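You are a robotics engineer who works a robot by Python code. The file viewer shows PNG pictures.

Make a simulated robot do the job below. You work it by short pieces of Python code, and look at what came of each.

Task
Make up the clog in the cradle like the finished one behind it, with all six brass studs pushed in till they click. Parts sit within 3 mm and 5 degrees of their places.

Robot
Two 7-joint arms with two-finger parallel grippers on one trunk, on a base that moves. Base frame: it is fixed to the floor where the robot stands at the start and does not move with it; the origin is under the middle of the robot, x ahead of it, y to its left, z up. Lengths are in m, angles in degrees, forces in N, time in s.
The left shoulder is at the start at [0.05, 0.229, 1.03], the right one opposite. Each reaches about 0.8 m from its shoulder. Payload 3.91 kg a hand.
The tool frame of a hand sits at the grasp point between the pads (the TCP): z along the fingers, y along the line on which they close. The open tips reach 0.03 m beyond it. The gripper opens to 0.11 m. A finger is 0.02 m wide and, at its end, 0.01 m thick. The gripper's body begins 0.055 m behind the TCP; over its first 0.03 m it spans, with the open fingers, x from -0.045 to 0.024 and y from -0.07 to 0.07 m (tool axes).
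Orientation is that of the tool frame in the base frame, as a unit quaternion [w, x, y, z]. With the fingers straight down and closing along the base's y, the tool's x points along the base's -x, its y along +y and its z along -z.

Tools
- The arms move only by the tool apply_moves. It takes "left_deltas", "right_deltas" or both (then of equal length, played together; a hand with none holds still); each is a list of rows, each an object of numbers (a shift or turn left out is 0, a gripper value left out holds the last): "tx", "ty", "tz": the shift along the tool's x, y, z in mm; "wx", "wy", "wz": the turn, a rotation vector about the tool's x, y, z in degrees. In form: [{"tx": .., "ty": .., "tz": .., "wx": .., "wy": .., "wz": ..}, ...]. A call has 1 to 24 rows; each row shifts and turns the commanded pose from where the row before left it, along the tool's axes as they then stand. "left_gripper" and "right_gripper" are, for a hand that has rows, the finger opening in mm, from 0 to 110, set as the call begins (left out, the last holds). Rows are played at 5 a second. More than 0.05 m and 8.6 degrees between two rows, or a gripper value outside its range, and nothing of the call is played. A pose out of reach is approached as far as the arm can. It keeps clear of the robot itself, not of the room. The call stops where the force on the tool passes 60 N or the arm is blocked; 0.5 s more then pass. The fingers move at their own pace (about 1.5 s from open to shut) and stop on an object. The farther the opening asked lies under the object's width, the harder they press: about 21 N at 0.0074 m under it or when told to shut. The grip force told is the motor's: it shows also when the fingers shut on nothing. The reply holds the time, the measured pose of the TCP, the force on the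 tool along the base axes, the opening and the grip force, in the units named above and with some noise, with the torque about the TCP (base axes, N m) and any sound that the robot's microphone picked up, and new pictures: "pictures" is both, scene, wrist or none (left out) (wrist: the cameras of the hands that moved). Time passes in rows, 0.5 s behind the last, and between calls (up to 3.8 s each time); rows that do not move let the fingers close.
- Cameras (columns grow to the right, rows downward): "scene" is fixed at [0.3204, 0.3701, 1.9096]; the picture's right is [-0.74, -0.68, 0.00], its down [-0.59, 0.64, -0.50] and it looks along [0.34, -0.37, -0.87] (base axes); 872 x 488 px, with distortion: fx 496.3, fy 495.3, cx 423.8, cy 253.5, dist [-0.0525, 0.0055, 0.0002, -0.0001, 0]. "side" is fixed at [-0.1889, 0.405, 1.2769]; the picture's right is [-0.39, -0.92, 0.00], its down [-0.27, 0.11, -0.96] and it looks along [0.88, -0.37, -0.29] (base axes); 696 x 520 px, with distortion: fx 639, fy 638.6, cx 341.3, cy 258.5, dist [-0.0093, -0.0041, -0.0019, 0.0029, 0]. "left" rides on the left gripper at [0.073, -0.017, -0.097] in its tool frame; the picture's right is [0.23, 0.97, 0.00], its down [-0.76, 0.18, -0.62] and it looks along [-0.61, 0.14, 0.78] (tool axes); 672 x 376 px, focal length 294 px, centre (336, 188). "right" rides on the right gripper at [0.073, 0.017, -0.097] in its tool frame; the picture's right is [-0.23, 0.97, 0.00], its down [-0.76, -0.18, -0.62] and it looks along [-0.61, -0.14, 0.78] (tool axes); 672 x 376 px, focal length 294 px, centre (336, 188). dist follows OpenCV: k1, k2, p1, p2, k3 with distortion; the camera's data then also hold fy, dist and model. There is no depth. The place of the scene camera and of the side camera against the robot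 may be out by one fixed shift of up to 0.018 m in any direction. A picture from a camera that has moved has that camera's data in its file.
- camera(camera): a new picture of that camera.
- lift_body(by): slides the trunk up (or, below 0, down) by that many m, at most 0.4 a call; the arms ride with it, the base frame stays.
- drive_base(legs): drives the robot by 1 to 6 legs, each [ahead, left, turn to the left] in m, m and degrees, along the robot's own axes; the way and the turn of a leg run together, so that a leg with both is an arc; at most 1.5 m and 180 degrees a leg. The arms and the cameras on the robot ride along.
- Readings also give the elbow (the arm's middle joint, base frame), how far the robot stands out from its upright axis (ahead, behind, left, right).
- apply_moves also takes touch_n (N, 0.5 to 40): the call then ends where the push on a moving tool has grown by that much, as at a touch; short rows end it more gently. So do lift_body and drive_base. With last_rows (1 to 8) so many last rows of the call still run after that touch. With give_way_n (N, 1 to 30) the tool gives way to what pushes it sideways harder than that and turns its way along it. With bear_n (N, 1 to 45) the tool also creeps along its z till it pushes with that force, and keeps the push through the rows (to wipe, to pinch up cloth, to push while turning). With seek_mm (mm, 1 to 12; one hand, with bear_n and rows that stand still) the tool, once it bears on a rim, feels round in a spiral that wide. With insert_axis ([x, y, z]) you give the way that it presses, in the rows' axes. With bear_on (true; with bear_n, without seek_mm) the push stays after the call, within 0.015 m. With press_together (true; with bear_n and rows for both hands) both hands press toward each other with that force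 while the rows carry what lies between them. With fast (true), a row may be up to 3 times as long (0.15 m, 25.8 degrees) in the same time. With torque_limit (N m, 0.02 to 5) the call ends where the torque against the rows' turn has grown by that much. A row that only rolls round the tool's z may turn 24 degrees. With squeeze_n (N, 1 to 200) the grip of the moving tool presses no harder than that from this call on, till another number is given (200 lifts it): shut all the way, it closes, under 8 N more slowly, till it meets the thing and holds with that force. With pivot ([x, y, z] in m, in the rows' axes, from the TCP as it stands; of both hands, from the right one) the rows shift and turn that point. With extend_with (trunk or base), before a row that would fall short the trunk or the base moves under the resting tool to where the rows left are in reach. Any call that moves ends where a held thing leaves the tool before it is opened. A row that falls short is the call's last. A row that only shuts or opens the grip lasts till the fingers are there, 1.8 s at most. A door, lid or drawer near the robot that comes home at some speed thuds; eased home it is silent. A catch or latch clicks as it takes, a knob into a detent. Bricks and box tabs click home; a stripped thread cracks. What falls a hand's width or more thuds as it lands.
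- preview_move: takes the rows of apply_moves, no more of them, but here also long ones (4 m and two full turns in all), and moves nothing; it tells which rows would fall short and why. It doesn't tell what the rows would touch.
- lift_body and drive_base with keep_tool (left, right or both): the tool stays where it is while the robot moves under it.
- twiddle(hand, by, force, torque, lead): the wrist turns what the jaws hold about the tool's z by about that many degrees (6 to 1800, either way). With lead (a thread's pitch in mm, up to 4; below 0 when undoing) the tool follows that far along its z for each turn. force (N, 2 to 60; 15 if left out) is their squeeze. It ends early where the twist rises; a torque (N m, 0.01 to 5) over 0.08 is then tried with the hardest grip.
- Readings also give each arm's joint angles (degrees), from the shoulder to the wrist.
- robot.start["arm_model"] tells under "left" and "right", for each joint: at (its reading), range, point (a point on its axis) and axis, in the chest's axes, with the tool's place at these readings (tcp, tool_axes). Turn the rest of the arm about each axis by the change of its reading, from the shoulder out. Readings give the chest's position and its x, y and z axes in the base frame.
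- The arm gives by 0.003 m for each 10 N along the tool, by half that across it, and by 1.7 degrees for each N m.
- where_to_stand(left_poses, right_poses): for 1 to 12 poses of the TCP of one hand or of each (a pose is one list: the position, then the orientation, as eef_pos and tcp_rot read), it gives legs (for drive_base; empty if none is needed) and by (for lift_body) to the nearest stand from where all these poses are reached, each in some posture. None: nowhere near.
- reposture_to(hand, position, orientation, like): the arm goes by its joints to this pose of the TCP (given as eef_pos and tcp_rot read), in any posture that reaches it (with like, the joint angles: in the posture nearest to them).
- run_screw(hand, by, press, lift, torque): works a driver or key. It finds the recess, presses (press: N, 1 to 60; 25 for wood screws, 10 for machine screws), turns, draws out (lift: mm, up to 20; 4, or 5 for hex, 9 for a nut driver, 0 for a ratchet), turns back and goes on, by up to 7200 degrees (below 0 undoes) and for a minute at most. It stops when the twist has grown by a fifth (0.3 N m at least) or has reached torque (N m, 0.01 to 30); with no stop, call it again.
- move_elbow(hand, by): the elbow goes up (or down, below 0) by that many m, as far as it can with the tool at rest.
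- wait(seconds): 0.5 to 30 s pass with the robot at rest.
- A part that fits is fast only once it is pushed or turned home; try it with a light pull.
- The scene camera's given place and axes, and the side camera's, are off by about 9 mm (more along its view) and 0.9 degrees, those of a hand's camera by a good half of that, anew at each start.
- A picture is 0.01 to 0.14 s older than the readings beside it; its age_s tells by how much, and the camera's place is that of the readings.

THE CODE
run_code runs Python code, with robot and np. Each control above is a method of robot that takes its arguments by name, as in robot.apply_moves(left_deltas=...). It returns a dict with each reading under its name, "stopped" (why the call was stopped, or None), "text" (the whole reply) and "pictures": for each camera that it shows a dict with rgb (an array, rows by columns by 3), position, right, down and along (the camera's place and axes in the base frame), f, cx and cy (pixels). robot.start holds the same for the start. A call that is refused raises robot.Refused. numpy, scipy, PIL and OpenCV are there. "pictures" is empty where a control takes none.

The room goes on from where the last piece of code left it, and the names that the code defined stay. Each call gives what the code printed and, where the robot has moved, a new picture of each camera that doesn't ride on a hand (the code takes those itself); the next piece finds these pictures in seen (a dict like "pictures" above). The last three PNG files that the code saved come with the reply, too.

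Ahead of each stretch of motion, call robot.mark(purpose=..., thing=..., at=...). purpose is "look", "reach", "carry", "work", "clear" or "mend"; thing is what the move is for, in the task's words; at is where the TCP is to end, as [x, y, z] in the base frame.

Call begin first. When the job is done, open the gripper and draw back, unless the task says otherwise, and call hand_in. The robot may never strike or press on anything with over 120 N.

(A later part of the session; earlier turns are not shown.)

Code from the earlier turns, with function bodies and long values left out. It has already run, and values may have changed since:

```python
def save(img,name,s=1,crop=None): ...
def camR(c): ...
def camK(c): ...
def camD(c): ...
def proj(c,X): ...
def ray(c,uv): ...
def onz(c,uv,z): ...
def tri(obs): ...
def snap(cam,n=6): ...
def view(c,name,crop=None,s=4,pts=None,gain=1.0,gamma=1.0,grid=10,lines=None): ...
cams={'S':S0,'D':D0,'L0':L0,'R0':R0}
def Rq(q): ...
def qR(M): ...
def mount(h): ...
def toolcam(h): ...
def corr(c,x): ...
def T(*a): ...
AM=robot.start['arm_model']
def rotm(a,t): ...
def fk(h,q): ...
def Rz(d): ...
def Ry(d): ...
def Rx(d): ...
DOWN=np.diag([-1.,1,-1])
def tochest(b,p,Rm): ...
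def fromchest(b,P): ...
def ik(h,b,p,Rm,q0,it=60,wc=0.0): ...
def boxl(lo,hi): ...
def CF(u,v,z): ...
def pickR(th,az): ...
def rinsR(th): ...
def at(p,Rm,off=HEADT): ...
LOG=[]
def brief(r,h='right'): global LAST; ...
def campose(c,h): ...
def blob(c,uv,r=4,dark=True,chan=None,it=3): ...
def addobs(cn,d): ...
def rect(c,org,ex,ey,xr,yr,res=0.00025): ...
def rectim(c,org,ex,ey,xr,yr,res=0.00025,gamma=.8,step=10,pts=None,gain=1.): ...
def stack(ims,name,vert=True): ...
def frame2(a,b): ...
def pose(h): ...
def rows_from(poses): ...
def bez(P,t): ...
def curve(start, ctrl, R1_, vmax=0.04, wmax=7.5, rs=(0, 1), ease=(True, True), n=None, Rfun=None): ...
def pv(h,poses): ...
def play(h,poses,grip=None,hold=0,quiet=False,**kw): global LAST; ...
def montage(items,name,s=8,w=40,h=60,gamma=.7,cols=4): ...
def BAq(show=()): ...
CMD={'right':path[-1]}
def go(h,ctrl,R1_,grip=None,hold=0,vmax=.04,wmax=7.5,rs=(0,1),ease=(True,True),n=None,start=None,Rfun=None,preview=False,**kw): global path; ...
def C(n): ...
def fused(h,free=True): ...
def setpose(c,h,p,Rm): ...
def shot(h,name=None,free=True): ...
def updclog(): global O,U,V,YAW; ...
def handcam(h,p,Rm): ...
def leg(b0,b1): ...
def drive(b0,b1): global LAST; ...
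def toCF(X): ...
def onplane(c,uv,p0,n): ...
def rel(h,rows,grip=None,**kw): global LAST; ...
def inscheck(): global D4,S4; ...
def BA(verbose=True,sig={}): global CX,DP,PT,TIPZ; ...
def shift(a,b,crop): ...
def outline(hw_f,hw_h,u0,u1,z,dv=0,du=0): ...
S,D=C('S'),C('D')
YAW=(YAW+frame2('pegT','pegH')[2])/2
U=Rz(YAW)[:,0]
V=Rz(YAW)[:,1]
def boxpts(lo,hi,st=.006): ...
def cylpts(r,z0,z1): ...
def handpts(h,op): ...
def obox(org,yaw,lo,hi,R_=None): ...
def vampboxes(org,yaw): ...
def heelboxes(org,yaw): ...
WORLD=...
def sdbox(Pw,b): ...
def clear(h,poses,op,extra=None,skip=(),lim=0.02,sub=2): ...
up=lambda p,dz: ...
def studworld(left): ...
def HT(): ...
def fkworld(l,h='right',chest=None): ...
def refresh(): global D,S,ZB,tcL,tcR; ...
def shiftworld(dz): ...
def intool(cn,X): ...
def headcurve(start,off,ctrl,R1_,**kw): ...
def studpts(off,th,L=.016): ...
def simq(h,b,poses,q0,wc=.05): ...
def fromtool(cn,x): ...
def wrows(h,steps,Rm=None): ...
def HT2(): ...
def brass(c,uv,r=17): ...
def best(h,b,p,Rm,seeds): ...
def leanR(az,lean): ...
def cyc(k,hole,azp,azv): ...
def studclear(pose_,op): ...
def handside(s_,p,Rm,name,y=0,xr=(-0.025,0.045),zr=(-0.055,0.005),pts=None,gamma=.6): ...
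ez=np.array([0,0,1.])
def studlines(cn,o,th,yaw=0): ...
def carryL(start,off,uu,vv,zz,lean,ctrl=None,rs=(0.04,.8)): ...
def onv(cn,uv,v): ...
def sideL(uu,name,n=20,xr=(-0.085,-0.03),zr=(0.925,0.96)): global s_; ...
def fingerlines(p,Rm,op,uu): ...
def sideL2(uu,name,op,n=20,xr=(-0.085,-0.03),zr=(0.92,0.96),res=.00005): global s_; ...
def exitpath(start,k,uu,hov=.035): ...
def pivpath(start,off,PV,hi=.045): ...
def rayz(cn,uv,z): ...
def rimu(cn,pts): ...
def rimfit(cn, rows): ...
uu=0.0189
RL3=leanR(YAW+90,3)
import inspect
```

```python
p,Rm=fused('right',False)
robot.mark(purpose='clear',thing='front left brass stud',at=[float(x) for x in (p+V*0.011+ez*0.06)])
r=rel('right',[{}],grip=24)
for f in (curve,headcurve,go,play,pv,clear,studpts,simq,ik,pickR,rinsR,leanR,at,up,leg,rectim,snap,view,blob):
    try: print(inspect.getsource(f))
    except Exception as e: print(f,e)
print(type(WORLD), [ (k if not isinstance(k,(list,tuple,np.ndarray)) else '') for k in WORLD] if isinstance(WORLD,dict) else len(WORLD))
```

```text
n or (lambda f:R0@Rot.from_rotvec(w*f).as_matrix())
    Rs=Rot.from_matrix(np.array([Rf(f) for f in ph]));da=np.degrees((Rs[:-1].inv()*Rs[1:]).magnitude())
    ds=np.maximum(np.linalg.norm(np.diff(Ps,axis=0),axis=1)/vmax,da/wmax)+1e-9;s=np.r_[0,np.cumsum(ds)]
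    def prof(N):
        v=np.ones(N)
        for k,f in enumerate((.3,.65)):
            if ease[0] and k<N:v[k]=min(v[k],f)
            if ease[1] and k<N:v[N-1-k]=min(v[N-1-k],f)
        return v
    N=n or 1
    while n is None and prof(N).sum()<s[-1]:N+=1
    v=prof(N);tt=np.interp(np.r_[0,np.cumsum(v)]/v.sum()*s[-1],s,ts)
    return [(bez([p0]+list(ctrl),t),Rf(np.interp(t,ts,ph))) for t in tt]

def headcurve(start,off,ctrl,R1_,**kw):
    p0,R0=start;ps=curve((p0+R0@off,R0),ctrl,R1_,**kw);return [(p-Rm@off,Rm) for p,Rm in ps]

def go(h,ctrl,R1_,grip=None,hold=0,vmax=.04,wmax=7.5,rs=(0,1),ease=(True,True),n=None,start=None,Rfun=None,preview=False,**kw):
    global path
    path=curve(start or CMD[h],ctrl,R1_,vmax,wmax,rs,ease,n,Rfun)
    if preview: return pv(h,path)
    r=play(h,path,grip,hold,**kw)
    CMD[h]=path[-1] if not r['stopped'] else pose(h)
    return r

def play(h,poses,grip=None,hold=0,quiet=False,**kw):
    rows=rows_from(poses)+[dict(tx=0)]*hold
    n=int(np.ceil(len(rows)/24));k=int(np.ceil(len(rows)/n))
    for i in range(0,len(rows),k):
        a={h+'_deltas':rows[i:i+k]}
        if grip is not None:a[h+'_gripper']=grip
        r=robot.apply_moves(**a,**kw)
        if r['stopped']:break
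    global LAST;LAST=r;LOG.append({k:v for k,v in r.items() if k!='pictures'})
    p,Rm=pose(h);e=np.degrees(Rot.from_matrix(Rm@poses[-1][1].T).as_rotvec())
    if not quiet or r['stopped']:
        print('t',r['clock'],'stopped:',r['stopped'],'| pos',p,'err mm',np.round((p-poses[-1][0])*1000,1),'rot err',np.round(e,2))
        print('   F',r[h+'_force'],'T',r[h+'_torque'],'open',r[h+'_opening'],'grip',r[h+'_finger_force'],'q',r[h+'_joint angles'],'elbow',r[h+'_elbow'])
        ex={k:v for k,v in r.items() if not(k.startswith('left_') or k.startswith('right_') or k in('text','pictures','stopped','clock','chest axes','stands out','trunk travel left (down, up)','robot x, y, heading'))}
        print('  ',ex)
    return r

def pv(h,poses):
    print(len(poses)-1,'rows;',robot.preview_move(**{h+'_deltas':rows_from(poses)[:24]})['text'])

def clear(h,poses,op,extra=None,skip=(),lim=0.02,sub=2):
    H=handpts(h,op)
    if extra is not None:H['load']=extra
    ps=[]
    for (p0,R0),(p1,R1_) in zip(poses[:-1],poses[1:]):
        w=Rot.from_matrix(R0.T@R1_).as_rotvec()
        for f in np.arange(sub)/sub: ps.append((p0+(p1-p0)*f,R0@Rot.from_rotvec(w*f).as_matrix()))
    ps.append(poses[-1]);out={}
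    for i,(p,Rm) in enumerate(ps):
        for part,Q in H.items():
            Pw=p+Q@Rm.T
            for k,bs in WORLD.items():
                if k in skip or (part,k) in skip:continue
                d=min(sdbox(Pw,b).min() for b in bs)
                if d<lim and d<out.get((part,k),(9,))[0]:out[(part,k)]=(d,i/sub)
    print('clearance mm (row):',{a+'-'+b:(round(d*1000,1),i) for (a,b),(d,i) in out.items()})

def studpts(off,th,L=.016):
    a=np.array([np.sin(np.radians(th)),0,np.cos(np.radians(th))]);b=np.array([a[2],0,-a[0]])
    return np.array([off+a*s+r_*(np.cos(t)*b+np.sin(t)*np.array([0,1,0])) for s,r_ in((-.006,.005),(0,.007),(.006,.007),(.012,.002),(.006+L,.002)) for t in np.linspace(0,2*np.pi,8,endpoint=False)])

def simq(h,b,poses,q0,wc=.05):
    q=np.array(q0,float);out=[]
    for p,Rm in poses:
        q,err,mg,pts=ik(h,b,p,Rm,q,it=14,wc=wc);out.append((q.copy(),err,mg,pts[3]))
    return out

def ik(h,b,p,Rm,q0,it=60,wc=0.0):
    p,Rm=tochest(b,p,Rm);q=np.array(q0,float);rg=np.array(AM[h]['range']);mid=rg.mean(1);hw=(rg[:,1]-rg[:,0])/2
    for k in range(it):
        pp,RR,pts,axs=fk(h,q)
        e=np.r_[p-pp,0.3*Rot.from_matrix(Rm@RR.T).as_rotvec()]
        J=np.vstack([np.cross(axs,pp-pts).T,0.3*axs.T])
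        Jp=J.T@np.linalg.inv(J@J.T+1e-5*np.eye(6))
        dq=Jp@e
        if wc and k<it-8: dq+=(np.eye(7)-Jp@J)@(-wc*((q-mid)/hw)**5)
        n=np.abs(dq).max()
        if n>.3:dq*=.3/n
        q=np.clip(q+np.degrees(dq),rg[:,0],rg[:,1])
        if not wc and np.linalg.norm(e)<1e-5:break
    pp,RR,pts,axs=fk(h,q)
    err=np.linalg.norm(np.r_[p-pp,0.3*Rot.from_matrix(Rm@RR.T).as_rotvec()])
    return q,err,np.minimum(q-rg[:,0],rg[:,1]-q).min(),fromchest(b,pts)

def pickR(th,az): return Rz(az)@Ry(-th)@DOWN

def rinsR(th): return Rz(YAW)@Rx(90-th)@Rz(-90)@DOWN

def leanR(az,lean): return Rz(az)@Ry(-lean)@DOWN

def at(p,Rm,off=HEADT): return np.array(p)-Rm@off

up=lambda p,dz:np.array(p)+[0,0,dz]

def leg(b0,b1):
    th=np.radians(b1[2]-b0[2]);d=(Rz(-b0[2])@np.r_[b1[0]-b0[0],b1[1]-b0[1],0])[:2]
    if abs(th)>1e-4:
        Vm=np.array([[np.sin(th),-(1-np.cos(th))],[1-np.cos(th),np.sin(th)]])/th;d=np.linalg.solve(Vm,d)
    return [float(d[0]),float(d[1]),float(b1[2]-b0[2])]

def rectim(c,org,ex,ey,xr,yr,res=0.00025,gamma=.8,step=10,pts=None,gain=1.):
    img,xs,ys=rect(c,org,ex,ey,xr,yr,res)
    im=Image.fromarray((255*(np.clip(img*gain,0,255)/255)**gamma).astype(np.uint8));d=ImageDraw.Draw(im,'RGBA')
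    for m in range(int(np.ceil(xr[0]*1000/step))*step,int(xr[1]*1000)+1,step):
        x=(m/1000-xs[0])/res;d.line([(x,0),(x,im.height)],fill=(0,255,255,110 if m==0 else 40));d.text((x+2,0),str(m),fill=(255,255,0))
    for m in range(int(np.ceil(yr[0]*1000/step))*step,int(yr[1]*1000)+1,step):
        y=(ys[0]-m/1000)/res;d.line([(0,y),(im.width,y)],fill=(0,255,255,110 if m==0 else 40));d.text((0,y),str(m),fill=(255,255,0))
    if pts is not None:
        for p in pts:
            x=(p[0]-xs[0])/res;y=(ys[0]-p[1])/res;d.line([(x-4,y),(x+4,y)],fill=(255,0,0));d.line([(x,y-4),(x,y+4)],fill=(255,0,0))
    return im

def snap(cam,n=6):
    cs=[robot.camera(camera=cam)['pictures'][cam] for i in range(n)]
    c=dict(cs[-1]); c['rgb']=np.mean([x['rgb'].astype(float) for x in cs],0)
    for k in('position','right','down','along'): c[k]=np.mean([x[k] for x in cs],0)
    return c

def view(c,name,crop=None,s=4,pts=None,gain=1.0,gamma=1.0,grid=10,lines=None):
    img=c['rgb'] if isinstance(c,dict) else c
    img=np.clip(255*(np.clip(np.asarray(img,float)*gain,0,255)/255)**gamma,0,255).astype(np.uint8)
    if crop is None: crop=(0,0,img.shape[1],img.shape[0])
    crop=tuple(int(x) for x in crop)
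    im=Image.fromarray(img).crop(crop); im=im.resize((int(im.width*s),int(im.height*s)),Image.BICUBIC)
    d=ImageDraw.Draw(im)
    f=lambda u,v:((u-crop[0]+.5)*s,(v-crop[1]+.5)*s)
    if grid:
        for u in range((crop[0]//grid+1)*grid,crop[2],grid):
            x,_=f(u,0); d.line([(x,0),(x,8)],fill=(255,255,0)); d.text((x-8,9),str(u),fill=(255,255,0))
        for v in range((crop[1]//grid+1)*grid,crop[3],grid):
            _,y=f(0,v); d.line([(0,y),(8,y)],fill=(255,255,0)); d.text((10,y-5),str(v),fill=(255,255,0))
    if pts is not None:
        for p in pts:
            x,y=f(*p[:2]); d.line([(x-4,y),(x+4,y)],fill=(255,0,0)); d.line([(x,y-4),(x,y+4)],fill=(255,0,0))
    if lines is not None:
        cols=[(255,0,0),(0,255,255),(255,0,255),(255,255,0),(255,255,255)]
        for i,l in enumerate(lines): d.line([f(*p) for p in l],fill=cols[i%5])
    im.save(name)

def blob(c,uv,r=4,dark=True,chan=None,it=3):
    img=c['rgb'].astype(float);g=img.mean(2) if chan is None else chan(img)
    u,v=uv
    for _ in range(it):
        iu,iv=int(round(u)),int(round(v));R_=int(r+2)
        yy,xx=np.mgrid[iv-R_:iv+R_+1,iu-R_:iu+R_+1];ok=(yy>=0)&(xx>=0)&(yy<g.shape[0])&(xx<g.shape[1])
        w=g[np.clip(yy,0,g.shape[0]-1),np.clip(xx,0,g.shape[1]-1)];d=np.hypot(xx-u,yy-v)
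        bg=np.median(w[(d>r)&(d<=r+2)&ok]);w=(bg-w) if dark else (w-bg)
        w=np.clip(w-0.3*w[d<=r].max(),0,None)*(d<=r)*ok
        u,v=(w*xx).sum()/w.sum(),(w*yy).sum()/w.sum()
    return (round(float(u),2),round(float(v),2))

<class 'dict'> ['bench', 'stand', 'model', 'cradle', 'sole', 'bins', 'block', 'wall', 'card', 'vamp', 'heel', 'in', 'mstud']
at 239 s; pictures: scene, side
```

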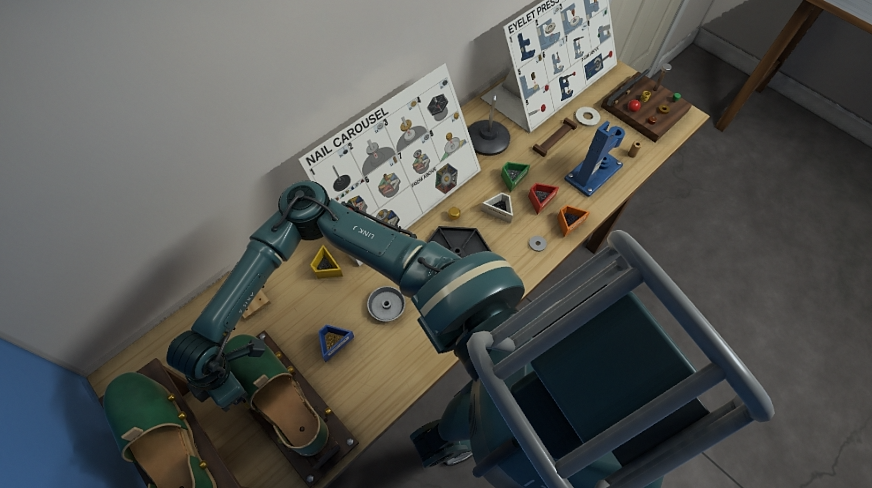

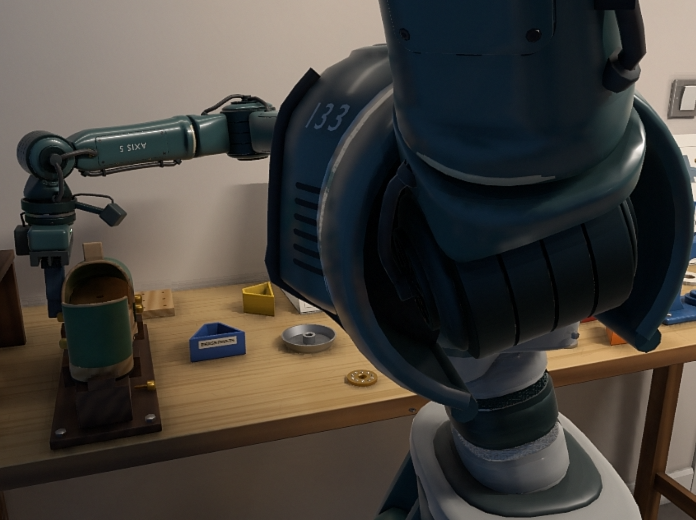

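```python
print(LAST['right_opening'],LAST.get('heard'),LAST['right_joint angles'])
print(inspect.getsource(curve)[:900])
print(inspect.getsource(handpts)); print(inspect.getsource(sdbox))
for k,bs in WORLD.items():
    print(k)
    for b in bs: print('   ',[np.round(x,4).tolist() if isinstance(x,np.ndarray) and x.ndim==1 else ('R' if isinstance(x,np.ndarray) else x) for x in b])
sd=snap('side',20);sc=snap('scene',20)
view(sd,'a.png',(120,360,180,410),s=18,gamma=.7)
view(sc,'b.png',(305,390,355,435),s=20,gamma=.7)
```

```text
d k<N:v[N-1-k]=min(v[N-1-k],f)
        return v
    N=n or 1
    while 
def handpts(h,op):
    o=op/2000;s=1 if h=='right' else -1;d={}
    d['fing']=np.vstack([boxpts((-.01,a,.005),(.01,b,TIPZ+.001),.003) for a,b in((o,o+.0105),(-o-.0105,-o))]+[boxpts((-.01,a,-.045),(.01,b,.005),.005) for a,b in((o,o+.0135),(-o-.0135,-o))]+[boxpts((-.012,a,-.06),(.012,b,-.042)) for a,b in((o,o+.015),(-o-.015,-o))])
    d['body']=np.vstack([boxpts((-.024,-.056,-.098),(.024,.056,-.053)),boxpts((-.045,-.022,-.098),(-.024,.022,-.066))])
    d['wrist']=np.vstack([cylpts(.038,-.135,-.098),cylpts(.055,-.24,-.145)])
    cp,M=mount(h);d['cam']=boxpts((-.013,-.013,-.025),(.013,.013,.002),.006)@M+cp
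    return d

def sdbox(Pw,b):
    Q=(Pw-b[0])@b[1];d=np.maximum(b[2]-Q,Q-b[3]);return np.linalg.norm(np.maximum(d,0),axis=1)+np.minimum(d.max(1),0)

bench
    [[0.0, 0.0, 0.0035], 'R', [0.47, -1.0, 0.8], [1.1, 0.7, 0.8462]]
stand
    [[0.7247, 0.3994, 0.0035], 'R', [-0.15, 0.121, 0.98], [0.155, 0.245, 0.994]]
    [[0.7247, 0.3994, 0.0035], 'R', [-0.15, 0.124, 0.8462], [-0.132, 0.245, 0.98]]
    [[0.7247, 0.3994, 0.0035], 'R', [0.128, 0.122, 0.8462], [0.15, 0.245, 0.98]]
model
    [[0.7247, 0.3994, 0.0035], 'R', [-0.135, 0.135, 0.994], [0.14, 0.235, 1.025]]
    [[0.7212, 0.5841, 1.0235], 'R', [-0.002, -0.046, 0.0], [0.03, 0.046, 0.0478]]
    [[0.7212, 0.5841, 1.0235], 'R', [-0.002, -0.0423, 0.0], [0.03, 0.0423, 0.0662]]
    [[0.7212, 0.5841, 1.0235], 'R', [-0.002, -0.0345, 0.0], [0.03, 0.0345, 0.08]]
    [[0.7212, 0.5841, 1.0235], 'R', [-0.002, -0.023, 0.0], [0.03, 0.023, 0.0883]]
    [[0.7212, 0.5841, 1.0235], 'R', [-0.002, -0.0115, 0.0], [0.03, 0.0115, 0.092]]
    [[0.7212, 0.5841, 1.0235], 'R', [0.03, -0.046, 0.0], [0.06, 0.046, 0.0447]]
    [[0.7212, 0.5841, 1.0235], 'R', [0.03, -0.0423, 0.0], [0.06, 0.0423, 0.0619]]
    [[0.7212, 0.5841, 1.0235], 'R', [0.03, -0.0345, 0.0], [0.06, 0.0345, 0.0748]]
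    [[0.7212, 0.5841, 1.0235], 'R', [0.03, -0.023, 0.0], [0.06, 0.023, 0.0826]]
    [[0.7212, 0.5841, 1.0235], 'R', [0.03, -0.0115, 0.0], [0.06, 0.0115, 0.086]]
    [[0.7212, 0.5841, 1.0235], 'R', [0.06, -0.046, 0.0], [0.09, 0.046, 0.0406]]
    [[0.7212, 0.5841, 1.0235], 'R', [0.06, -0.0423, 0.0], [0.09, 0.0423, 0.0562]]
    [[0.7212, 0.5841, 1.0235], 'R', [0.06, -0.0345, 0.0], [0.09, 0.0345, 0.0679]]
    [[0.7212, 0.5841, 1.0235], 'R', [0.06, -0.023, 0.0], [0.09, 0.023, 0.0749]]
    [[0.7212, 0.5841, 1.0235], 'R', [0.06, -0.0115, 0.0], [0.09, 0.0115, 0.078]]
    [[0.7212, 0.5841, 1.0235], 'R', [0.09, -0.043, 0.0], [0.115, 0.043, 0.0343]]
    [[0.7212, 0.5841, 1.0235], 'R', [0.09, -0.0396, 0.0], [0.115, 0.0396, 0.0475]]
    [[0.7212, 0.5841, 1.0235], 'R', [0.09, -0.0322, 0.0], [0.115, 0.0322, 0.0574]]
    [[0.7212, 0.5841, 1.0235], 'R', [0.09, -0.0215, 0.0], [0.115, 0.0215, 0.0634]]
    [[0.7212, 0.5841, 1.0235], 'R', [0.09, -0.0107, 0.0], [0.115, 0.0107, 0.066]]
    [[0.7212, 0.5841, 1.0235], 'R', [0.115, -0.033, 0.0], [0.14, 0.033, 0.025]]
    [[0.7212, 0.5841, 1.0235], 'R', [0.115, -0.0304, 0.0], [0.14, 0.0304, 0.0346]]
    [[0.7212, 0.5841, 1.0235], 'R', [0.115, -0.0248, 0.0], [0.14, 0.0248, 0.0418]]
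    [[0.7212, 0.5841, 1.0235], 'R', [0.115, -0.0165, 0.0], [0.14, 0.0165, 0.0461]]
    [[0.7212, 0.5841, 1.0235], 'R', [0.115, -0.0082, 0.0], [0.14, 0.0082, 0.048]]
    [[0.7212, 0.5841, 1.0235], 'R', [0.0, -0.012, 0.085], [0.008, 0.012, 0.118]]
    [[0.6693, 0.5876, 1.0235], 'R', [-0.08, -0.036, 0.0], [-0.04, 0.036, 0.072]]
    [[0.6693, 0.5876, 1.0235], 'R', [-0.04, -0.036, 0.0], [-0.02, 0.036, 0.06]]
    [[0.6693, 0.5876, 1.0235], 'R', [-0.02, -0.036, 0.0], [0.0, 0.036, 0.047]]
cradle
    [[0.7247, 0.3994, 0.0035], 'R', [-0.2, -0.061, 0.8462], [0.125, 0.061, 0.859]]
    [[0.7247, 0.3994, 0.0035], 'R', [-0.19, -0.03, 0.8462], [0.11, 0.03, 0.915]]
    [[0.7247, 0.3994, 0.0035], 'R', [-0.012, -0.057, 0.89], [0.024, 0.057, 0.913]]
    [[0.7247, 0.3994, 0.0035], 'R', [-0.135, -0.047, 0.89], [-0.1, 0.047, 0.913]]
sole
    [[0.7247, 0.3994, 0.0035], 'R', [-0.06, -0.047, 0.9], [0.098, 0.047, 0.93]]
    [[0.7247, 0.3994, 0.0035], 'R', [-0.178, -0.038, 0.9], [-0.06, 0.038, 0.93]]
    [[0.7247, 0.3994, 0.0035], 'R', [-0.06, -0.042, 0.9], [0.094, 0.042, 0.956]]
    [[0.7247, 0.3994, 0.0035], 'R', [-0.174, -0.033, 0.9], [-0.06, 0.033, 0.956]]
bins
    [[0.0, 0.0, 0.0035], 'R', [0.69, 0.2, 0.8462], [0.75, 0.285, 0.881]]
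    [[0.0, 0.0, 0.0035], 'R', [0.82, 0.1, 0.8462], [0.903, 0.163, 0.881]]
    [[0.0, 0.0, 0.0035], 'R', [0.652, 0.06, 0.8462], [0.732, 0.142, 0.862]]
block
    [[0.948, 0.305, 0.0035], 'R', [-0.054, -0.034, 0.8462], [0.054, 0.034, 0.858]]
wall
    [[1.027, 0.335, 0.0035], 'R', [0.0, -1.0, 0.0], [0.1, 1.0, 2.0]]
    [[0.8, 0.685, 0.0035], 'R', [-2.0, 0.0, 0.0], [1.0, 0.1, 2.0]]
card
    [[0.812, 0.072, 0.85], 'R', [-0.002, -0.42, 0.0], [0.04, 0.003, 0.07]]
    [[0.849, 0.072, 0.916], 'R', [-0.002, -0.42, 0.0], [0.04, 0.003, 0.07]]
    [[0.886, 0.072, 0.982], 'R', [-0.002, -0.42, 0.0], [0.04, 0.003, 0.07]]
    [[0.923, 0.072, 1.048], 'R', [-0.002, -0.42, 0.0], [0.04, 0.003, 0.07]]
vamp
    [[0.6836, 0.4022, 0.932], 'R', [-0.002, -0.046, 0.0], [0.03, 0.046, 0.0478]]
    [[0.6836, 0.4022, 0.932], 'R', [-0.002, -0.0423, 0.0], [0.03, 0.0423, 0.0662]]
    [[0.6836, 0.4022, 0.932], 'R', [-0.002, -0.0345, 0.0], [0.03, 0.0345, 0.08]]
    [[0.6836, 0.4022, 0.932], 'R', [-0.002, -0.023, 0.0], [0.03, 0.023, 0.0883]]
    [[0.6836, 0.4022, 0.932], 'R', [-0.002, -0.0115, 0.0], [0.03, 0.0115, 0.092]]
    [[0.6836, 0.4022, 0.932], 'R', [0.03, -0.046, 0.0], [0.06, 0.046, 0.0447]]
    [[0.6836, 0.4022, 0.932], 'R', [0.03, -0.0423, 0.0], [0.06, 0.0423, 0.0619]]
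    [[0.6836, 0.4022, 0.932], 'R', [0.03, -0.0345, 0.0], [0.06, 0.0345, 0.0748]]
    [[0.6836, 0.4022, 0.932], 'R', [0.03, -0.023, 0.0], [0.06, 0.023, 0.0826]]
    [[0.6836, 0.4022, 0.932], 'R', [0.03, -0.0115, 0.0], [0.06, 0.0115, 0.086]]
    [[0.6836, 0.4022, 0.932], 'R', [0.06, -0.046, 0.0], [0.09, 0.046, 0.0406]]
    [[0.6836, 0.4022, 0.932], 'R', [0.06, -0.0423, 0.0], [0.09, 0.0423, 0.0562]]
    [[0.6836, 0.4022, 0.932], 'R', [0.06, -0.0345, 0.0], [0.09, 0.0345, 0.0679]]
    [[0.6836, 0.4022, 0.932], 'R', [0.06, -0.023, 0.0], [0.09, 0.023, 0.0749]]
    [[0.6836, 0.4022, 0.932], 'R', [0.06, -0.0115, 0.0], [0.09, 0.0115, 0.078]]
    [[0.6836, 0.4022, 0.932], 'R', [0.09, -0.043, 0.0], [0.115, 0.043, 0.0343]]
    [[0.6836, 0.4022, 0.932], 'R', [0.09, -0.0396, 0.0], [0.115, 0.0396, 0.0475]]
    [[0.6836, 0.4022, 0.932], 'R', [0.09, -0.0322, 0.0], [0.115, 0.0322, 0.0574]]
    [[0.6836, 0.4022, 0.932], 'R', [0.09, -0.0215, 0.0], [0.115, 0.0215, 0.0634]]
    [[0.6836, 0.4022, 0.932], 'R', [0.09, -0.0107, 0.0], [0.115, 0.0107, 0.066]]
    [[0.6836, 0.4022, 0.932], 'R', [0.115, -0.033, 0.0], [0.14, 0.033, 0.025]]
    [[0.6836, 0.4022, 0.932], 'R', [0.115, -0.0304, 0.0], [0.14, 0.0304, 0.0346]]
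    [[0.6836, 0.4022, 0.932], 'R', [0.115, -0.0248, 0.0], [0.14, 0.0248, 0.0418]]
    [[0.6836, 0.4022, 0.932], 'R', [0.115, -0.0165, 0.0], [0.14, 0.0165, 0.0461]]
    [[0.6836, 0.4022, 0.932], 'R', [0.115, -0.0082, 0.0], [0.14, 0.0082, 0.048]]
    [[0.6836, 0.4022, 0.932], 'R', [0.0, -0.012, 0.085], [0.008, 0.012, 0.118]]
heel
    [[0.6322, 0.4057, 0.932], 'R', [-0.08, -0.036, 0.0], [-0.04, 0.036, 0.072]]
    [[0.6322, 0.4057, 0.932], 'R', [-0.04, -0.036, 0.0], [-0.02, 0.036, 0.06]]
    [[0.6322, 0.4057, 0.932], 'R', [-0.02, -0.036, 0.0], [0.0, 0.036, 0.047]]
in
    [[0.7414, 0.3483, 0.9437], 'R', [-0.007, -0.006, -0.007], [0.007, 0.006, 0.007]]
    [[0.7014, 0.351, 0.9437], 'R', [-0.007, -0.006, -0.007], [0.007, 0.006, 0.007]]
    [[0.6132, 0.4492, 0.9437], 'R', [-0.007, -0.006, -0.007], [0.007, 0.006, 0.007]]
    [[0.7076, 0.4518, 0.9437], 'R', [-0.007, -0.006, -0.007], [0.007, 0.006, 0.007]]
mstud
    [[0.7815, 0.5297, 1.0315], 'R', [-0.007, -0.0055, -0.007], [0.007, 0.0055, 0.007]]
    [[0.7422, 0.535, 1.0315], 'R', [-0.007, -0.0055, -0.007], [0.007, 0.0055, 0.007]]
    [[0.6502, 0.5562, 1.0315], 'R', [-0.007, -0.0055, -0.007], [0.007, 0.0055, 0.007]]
at 239 s; pictures: a.png, b.png
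```

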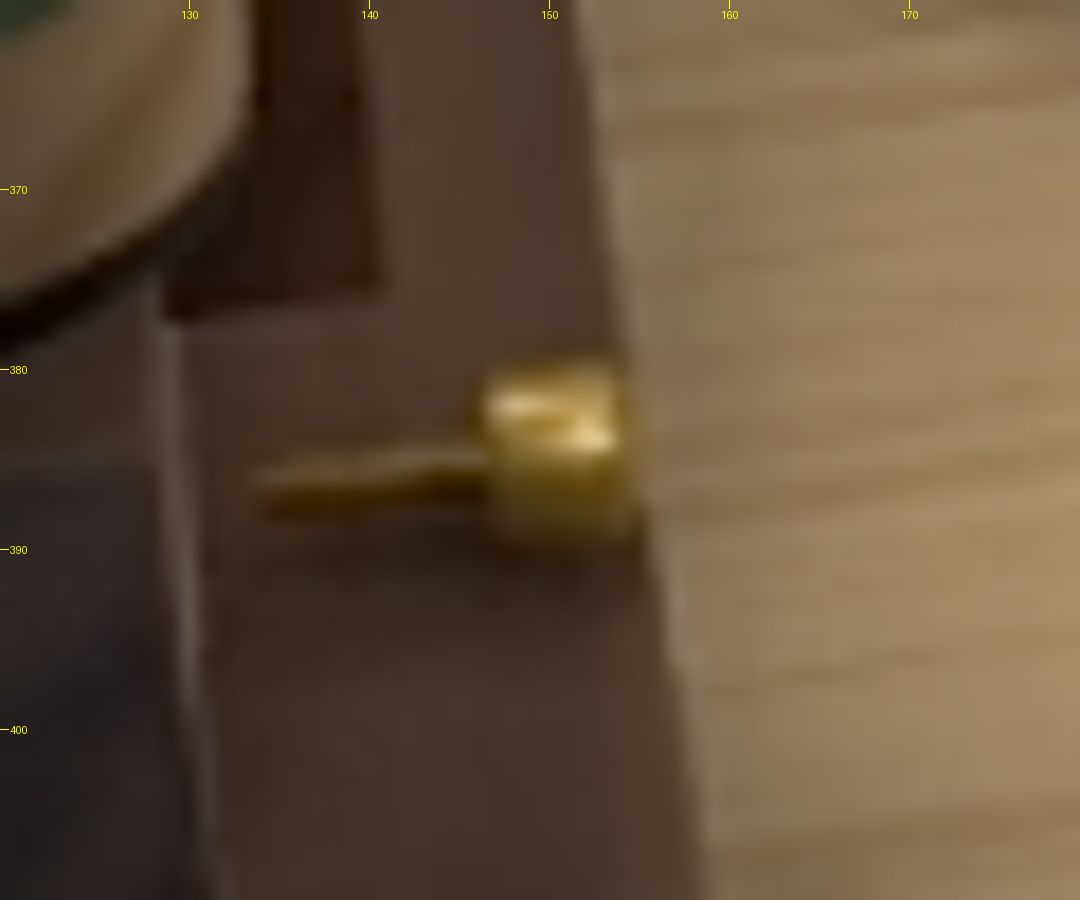

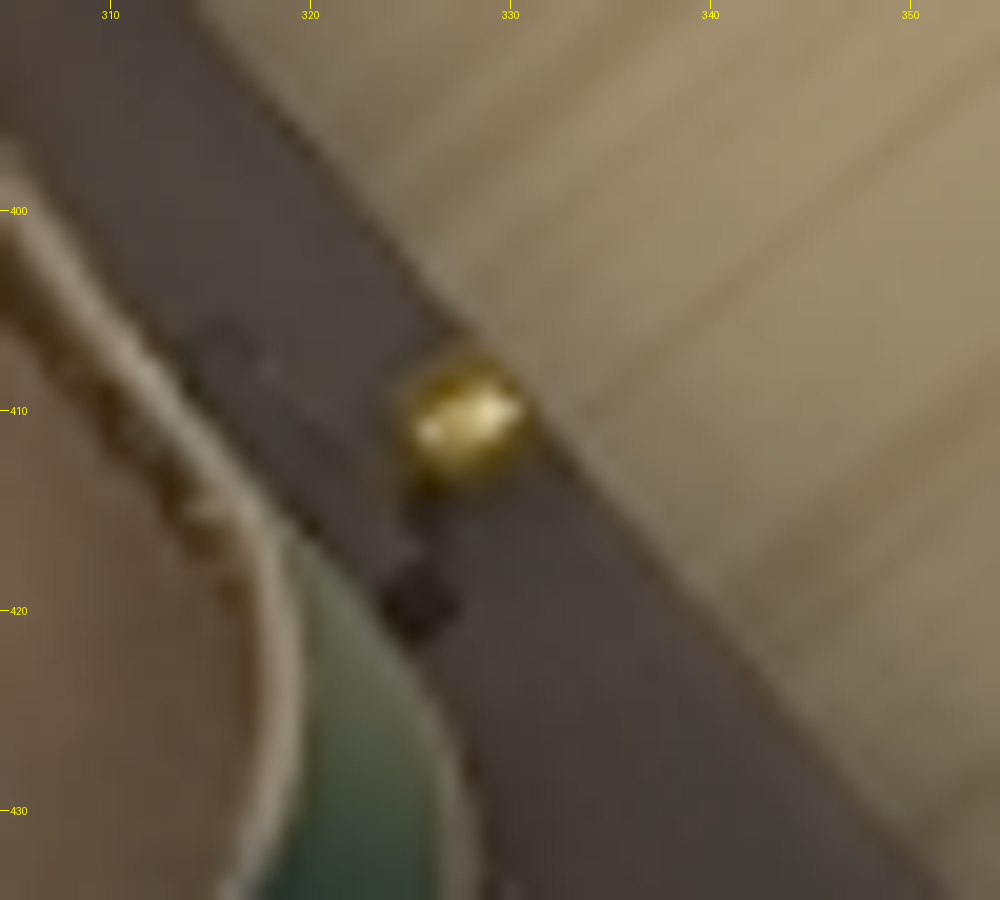

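```python
Dn=dict(D,rgb=sd['rgb']);Sn=dict(S,rgb=sc['rgb'])
for z in (0.867,0.869,0.871):
    print(z,[np.round(toCF(onz(Dn,uv,z)),4) for uv in ((134,387.1),(146.5,385.7),(150.3,384.8),(154.3,384.4))], np.round(toCF(onz(Sn,(327.7,410.7),z)),4))
rectim(Dn,CF(0,0,0.869),-V,U,(0.02,0.08),(-0.14,-0.09),res=0.00005,step=5,gamma=.6).save('a.png')
rectim(Sn,CF(0,0,0.869),-V,U,(0.02,0.08),(-0.14,-0.09),res=0.00005,step=5,gamma=.6).save('b.png')
print(list(cams.keys()))
```

```text
0.867 [array([-0.1084, -0.0353,  0.867 ]), array([-0.1097, -0.051 ,  0.867 ]), array([-0.1087, -0.0559,  0.867 ]), array([-0.1093, -0.061 ,  0.867 ])] [-0.1133 -0.0558  0.867 ]
0.869 [array([-0.1123, -0.0354,  0.869 ]), array([-0.1136, -0.051 ,  0.869 ]), array([-0.1127, -0.0559,  0.869 ]), array([-0.1132, -0.0609,  0.869 ])] [-0.1139 -0.0558  0.869 ]
0.871 [array([-0.1163, -0.0355,  0.871 ]), array([-0.1176, -0.051 ,  0.871 ]), array([-0.1166, -0.0558,  0.871 ]), array([-0.1172, -0.0609,  0.871 ])] [-0.1144 -0.0558  0.871 ]
['S', 'D', 'L0', 'R0', 'R1', 'L1', 'R2', 'R3', 'R5', 'R6', 'R7', 'R8', 'R9', 'R13', 'R14', 'R19', 'R20', 'R16', 'R21', 'R23', 'h_s3r', 'g_s3r', 'g_s3r2', 'i2', 'i2b', 'h_s3l', 'g_s3l', 'g_s3l2', 'i3', 'i3b', 'L5', 'h_s1r', 'g_s1r', 'g_s1r2', 'p4a', 'p4b', 'p4c', 'p4d', 'i4', 'i4b', 'i4c', 'i4d', 'i4e', 'h_s2l', 'g_s2l', 'g_s2l2', 'p5b', 'p5c', 'i5', 'i5b', 'i5c', 'i5d', 'i5e', 'h_s1l', 'g_s1l', 'g_s1l2', 'p6c', 'i6', 'i6b', 'i6c']
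at 239 s; pictures: a.png, b.png
```

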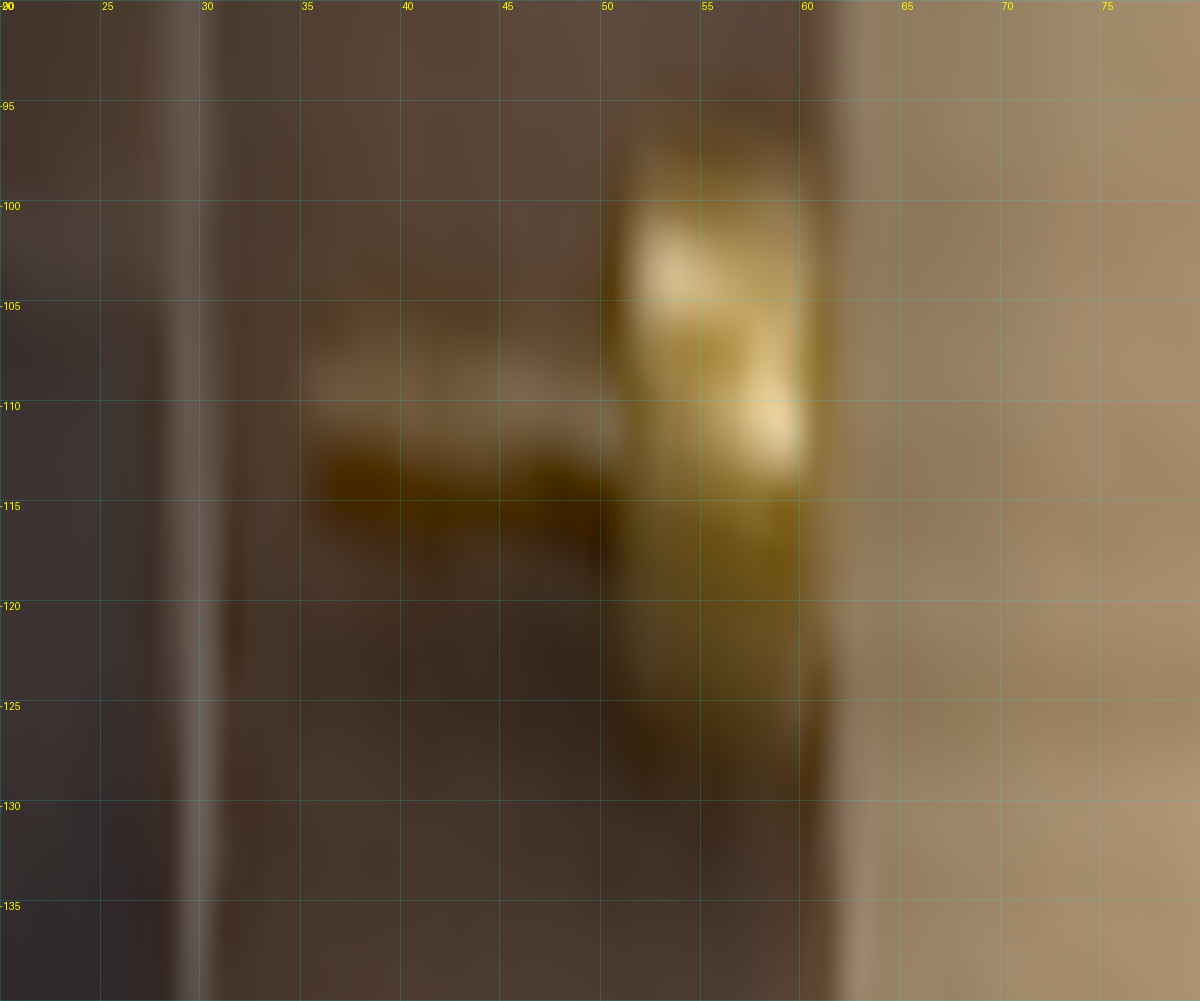

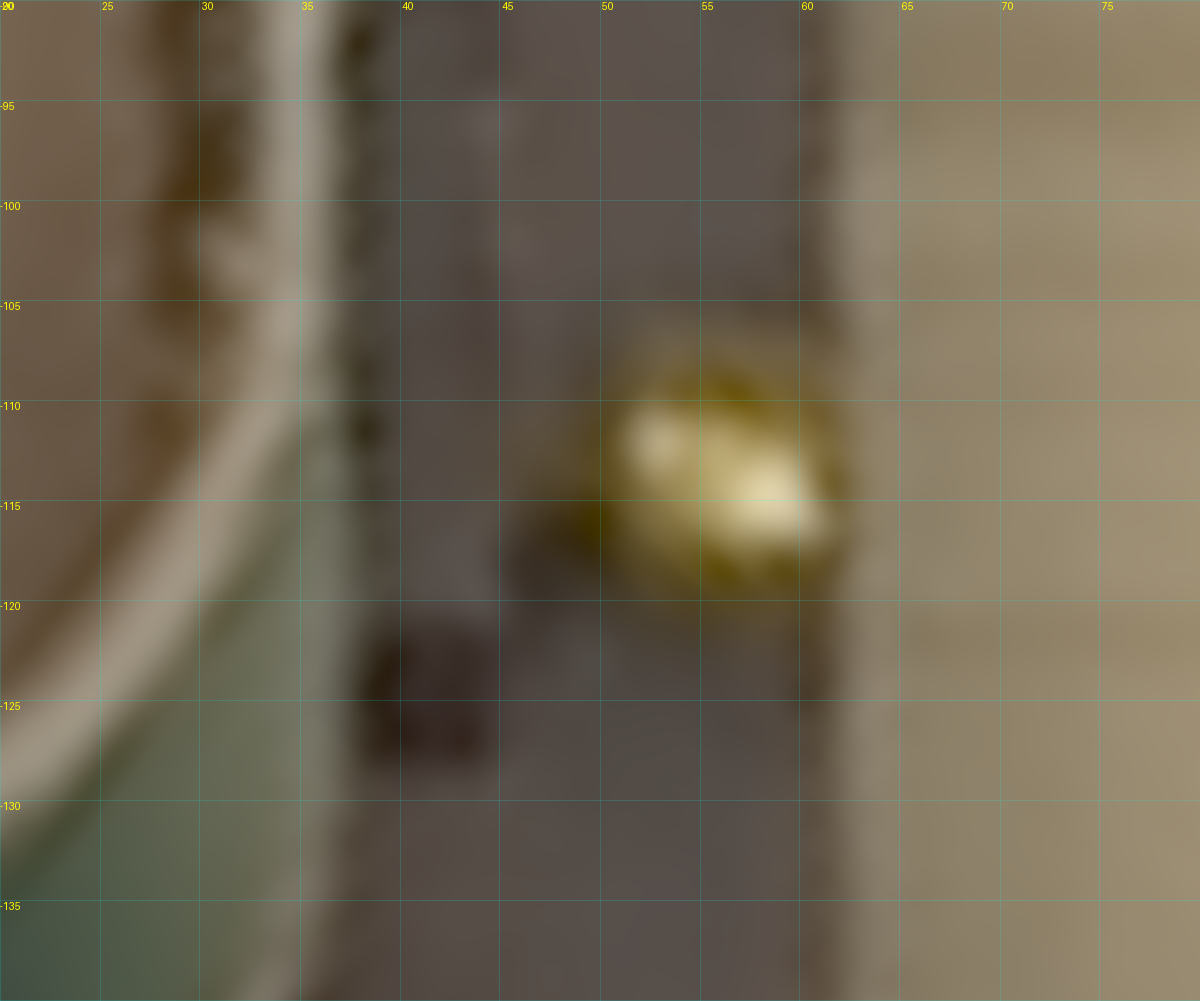

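```python
for i,L in enumerate(LOG):
    if 'right_eef_pos' in L and 108<L['clock']<172:
        print(i,L['clock'],np.round(toCF(np.array(L['right_eef_pos'])),4),L['right_joint angles'],L['robot x, y, heading'],L['chest position'][2],L['right_opening'],L.get('heard') or '')
print(AM['right']['range'])
```

```text
40 112.3 [ 0.2509 -0.1007  0.9294] [93.0, 36.8, -116.6, 71.1, -120.5, 46.5, -108.5] [0.2637, 0.0658, 41.4] 1.1817 0.0245 
41 113.5 [ 0.2526 -0.1035  0.8987] [89.6, 36.0, -117.1, 69.2, -123.3, 44.1, -106.0] [0.2637, 0.0657, 41.4] 1.1817 0.0245 
42 114.1 [ 0.25   -0.1031  0.9001] [89.8, 36.0, -117.0, 69.5, -123.4, 44.3, -105.8] [0.2637, 0.0657, 41.4] 1.1817 0.0245 
43 114.9 [ 0.2499 -0.103   0.9002] [89.8, 36.0, -117.0, 69.5, -123.4, 44.3, -105.8] [0.2637, 0.0657, 41.4] 1.1817 0.0125 
44 120.0 [-0.0208 -0.0999  0.954 ] [73.4, 55.6, -91.6, 118.7, -132.2, 35.5, 34.6] [0.2637, 0.0658, 41.4] 1.1815 0.0125 
45 124.5 [-0.0205 -0.0744  0.9536] [75.5, 50.8, -92.6, 114.6, -131.2, 36.2, 35.6] [0.2637, 0.0658, 41.4] 1.1787 0.0125 snap
46 125.0 [-0.019  -0.0739  0.9534] [75.5, 50.8, -92.7, 114.3, -131.0, 36.0, 35.3] [0.2637, 0.0658, 41.4] 1.1787 0.0244 
47 129.4 [ 0.2499 -0.0678  0.9288] [93.2, 30.5, -117.9, 64.0, -116.0, 45.7, -110.3] [0.2637, 0.0658, 41.4] 1.1773 0.0244 
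48 130.6 [ 0.2529 -0.0669  0.9022] [89.8, 28.8, -118.1, 60.4, -117.2, 43.1, -109.4] [0.2637, 0.0658, 41.4] 1.1773 0.0244 
49 131.2 [ 0.2524 -0.0657  0.8998] [89.5, 28.5, -118.1, 60.0, -117.2, 43.0, -109.4] [0.2637, 0.0657, 41.4] 1.1773 0.0244 
50 132.4 [ 0.253  -0.0662  0.9006] [89.5, 28.6, -118.1, 60.0, -117.3, 42.8, -109.4] [0.2637, 0.0658, 41.4] 1.1773 0.0124 
51 137.5 [-0.1135 -0.0954  0.9531] [71.4, 46.6, -92.8, 129.3, -149.4, 50.1, 55.0] [0.2637, 0.0657, 41.4] 1.1787 0.0124 
52 141.5 [-0.1144 -0.0657  0.953 ] [71.8, 41.2, -91.7, 123.6, -147.3, 50.2, 53.6] [0.2637, 0.0659, 41.4] 1.1787 0.0124 snap
53 142.1 [-0.1136 -0.0653  0.9541] [71.9, 41.3, -91.7, 123.5, -147.1, 50.1, 53.5] [0.2637, 0.0658, 41.4] 1.1788 0.0242 
54 146.7 [ 0.1834 -0.1054  0.9467] [101.9, 43.1, -123.8, 89.7, -121.6, 40.3, -112.4] [0.2637, 0.0657, 41.4] 1.1792 0.0243 
55 151.8 [ 0.1794 -0.0938  0.9497] [112.4, 115.0, -121.8, 120.8, -133.7, 56.2, -129.8] [0.2727, 0.112, 74.4] 1.1783 0.0243 
56 153.5 [ 0.1834 -0.1019  0.8971] [109.9, 115.3, -128.9, 116.3, -136.8, 43.9, -132.3] [0.2728, 0.1121, 74.4] 1.1752 0.0243 
57 154.8 [ 0.1834 -0.1019  0.897 ] [109.9, 115.3, -128.9, 116.3, -136.8, 43.9, -132.3] [0.2728, 0.1121, 74.4] 1.1752 0.0131 
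58 157.3 [ 0.1177 -0.1484  0.8958] [105.1, 116.9, -121.6, 124.9, -119.6, 63.9, -138.5] [0.2728, 0.1121, 74.4] 1.1787 0.0131 
59 159.2 [ 0.138  -0.1241  0.8819] [105.3, 109.9, -124.4, 117.6, -118.2, 59.5, -137.5] [0.2728, 0.1121, 74.4] 1.1787 0.0131 
60 160.7 [ 0.1381 -0.1229  0.8805] [105.0, 109.8, -124.5, 117.5, -118.5, 59.0, -137.2] [0.2728, 0.1121, 74.4] 1.1786 0.0131 
61 161.8 [ 0.1359 -0.1272  0.8811] [104.4, 113.5, -126.1, 121.2, -127.4, 53.7, -133.0] [0.2728, 0.1121, 74.4] 1.1787 0.0131 
62 165.6 [-0.1157  0.0719  0.9626] [96.4, 51.9, -102.6, 107.4, -90.1, 80.0, -137.0] [0.2728, 0.1121, 74.4] 1.1764 0.0125 
63 167.9 [-0.1149  0.0613  0.9663] [96.8, 53.7, -103.0, 109.8, -90.3, 80.1, -136.3] [0.2728, 0.1119, 74.4] 1.1802 0.0125 pop
64 169.2 [-0.1137  0.0668  0.9602] [96.0, 52.8, -103.1, 108.2, -90.6, 79.5, -136.9] [0.2728, 0.1121, 74.4] 1.1802 0.0125 
65 170.3 [-0.1151  0.0632  0.9634] [96.1, 55.0, -102.9, 112.3, -94.1, 77.1, -134.4] [0.2728, 0.1121, 74.4] 1.1802 0.0125 
[[-66.0, 170.0], [-23.0, 147.0], [-147.0, 147.0], [2.0, 144.0], [-164.0, 164.0], [-115.0, 115.0], [-172.0, 172.0]]
at 239 s; pictures: none, as the robot has not moved
```

```python
HS=CF(-0.1138,-0.056,0.8693)
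def offfor(th,fv=0.0025,h=-0.0007):
    # forward pad corner is fv ahead of the head centre (along V) and h above it
    s,c=np.sin(np.radians(th)),np.cos(np.radians(th))
    return np.array([0.01-(fv*s+h*c),-0.0003,0.028-(fv*c-h*s)])
for th in (50,55,60):
    Rg=rinsR(th);of=offfor(th);print(th,of)
    pg=HS-Rg@of;pi_=CF(-0.1147,-0.043,0.9436)-Rg@of;ph=CF(-0.1147,-0.069,0.9436)-Rg@of
    clear('right',[(pg,Rg),(pg,Rg)],24);clear('right',[(pi_,Rg),(pi_,Rg)],13)
    for b in ((0.2637,0.0657,41.4,1.18),(0.2637,0.075,48,1.18),(0.267,0.085,55,1.18)):
        for nm,p in (('pick',pg),('hover',ph),('in',pi_)):
            q,err,mg,pts=ik(h='right',b=b,p=p,Rm=Rg,q0=[71.4,46.6,-92.8,129.3,-149.4,50.1,55.0],it=40,wc=.05)
            print('   ',b[2],nm,np.round(q),round(err,4),round(mg,1),np.round(pts[3],3))
```

```text
50 [ 0.0085 -0.0003  0.0259]
clearance mm (row): {'fing-bench': (np.float64(5.5), 0.0), 'fing-cradle': (np.float64(-0.3), 0.0)}
clearance mm (row): {'fing-cradle': (np.float64(14.8), 0.0), 'fing-sole': (np.float64(5.9), 0.0), 'fing-heel': (np.float64(2.9), 0.0)}
    41.4 pick [  65.   38.  -93.  118. -144.   53.   48.] 0.0 19.7 [ 0.743 -0.052  1.073]
    41.4 hover [  76.   42.  -91.  126. -134.   58.   49.] 0.0 18.1 [ 0.757 -0.059  1.121]
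    41.4 in [  77.   37.  -92.  121. -132.   58.   48.] 0.0 23.2 [ 0.756 -0.035  1.123]
    48 pick [  62.   48.  -91.  125. -149.   55.   52.] 0.0 15.3 [ 0.76  -0.042  1.075]
    48 hover [  73.   52.  -90.  133. -137.   60.   52.] 0.0 10.8 [ 0.772 -0.049  1.121]
    48 in [  75.   48.  -90.  128. -135.   60.   52.] 0.0 15.7 [ 0.772 -0.024  1.122]
    55 pick [  57.   59.  -89.  132. -154.   56.   57.] 0.0 9.7 [ 0.777 -0.028  1.082]
    55 hover [  70.   63.  -88.  141. -141.   61.   56.] 0.0 3.1 [ 0.787 -0.037  1.125]
    55 in [  72.   58.  -88.  136. -139.   62.   56.] 0.0 7.8 [ 0.789 -0.012  1.124]
55 [ 0.0084 -0.0003  0.026 ]
clearance mm (row): {'fing-bench': (np.float64(6.8), 0.0), 'fing-cradle': (np.float64(0.3), 0.0)}
clearance mm (row): {'fing-cradle': (np.float64(16.5), 0.0), 'fing-sole': (np.float64(5.9), 0.0), 'fing-heel': (np.float64(2.9), 0.0)}
    41.4 pick [  70.   36.  -95.  116. -137.   56.   47.] 0.0 27.1 [ 0.747 -0.035  1.089]
    41.4 hover [  80.   39.  -93.  124. -126.   61.   47.] 0.0 20.3 [ 0.759 -0.044  1.136]
    41.4 in [  81.   35.  -93.  118. -125.   60.   46.] 0.0 25.6 [ 0.756 -0.021  1.137]
    48 pick [  67.   46.  -93.  123. -141.   57.   51.] 0.0 20.7 [ 0.764 -0.025  1.089]
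    48 hover [  78.   50.  -91.  131. -129.   63.   51.] 0.0 12.9 [ 0.775 -0.033  1.135]
    48 in [  79.   45.  -92.  126. -128.   62.   50.] 0.0 18.0 [ 0.773 -0.01   1.136]
    55 pick [  63.   57.  -92.  131. -146.   59.   55.] 0.0 13.2 [ 0.782 -0.012  1.093]
    55 hover [  75.   61.  -90.  139. -133.   65.   55.] 0.0 5.0 [ 0.79  -0.021  1.136]
    55 in [  76.   56.  -90.  134. -131.   64.   54.] 0.0 9.8 [0.791 0.004 1.135]
60 [ 0.0082 -0.0003  0.0261]
clearance mm (row): {'fing-bench': (np.float64(8.2), 0.0), 'fing-cradle': (np.float64(0.9), 0.0), 'cam-heel': (np.float64(17.7), 0.0)}
clearance mm (row): {'fing-cradle': (np.float64(18.3), 0.0), 'fing-sole': (np.float64(6.0), 0.0), 'fing-heel': (np.float64(3.0), 0.0)}
    41.4 pick [  74.   34.  -97.  114. -130.   59.   45.] 0.0 30.2 [ 0.749 -0.019  1.104]
    41.4 hover [  83.   37.  -94.  121. -119.   64.   45.] 0.0 23.0 [ 0.759 -0.029  1.149]
    41.4 in [  84.   33.  -94.  116. -118.   63.   44.] 0.0 28.5 [ 0.755 -0.007  1.151]
    48 pick [  72.   44.  -96.  121. -134.   60.   49.] 0.0 22.7 [ 0.766 -0.008  1.103]
    48 hover [  82.   47.  -92.  129. -122.   66.   49.] 0.0 15.4 [ 0.775 -0.018  1.146]
    48 in [  83.   43.  -93.  123. -121.   65.   48.] 0.0 20.6 [0.773 0.005 1.148]
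    55 pick [  68.   54.  -94.  129. -138.   62.   54.] 0.0 14.9 [0.784 0.005 1.104]
    55 hover [  79.   58.  -91.  137. -125.   68.   53.] 0.0 7.3 [ 0.792 -0.005  1.145]
    55 in [  80.   54.  -91.  132. -124.   67.   52.] 0.0 12.3 [0.791 0.019 1.146]
at 239 s; pictures: none, as the robot has not moved
```

```python
WORLD['in'].append((CF(0.0194,0.0502,0.9437),)+tuple(WORLD['in'][-1][1:]))
TH7=57;Rg=rinsR(TH7);of7=offfor(TH7,0.0025,-0.0005);pg=HS-Rg@of7
st=fused('right',False);CMD['right']=st;p0=st[0]
P1=CF(-0.005,-0.03,1.085);R1=Rz(YAW-10)@DOWN
first=curve(st,[p0+V*.009+ez*.002,p0+V*.011+ez*.03],st[1],vmax=.016,ease=(True,False))
pe=first[-1][0]
second=curve(first[-1],[pe+ez*.06,pe+ez*.10-V*0.005,P1],R1,vmax=.035,wmax=8,rs=(0.28,1),ease=(False,True))
pathA=first+second[1:]
print(len(pathA)-1);clear('right',pathA,24.5)
b74=(0.27,0.1105,74.4,1.185);b41=(0.2637,0.0657,41.4,1.185)
o=simq('right',b74,pathA,LAST['right_joint angles']);print([ (np.round(x[0]).tolist(),round(x[2])) for x in o[::4]+[o[-1]]])
q=o[-1][0]
for f in np.linspace(0,1,8)[1:]:
    b=tuple(np.array(b74)*(1-f)+np.array(b41)*f);q,err,mg,pts=ik('right',b,P1,R1,q,it=20,wc=.05);print(np.round(q),round(err,4),round(mg),np.round(pts[3],3))
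ph7=pg-Rg[:,2]*0.03
pathC=curve((P1,R1),[CF(-0.06,-0.10,1.08),ph7-Rg[:,2]*0.07,ph7],Rg,vmax=.035,wmax=8,rs=(0,0.85))
print(len(pathC)-1);clear('right',pathC,24.5)
o=simq('right',b41,pathC,q);print([ (np.round(x[0]).tolist(),round(x[2])) for x in o[::3]+[o[-1]]])
pv('right',pathA)
```

```text
19
clearance mm (row): {'fing-sole': (np.float64(3.8), 0.0), 'fing-vamp': (np.float64(1.1), 0.0), 'fing-in': (np.float64(5.1), 0.5), 'body-vamp': (np.float64(5.2), 0.0)}
[([84.0, 68.0, -88.0, 99.0, -94.0, 84.0, -160.0], 12), ([88.0, 66.0, -88.0, 97.0, -92.0, 88.0, -161.0], 11), ([97.0, 67.0, -87.0, 98.0, -87.0, 97.0, -139.0], 18), ([101.0, 68.0, -89.0, 101.0, -85.0, 100.0, -105.0], 15), ([105.0, 73.0, -91.0, 108.0, -82.0, 101.0, -71.0], 14), ([106.0, 78.0, -91.0, 116.0, -80.0, 102.0, -53.0], 13)]
[106.  69. -92. 111. -80. 100. -54.] 0.0 15 [0.809 0.09  1.22 ]
[106.  60. -94. 105. -80.  98. -56.] 0.0 17 [0.802 0.085 1.23 ]
[106.  52. -95.  99. -79.  96. -58.] 0.0 19 [0.791 0.081 1.24 ]
[106.  43. -96.  92. -78.  94. -61.] 0.0 21 [0.777 0.077 1.248]
[106.  34. -97.  85. -77.  93. -64.] 0.0 22 [0.76  0.074 1.255]
[105.  25. -97.  78. -76.  92. -68.] 0.0 23 [0.74  0.071 1.259]
[105.  16. -98.  69. -75.  92. -73.] 0.0 23 [0.718 0.071 1.26 ]
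14
clearance mm (row): {'fing-vamp': (np.float64(14.0), 1.5)}
[([105.0, 16.0, -98.0, 69.0, -75.0, 92.0, -73.0], 23), ([105.0, 26.0, -98.0, 88.0, -74.0, 83.0, -50.0], 32), ([103.0, 35.0, -99.0, 105.0, -81.0, 70.0, -21.0], 39), ([97.0, 41.0, -101.0, 118.0, -98.0, 59.0, 12.0], 26), ([84.0, 41.0, -101.0, 124.0, -127.0, 56.0, 50.0], 20), ([79.0, 38.0, -101.0, 120.0, -132.0, 55.0, 50.0], 24)]
19 rows; every row is in reach
at 239 s; pictures: scene, side
```

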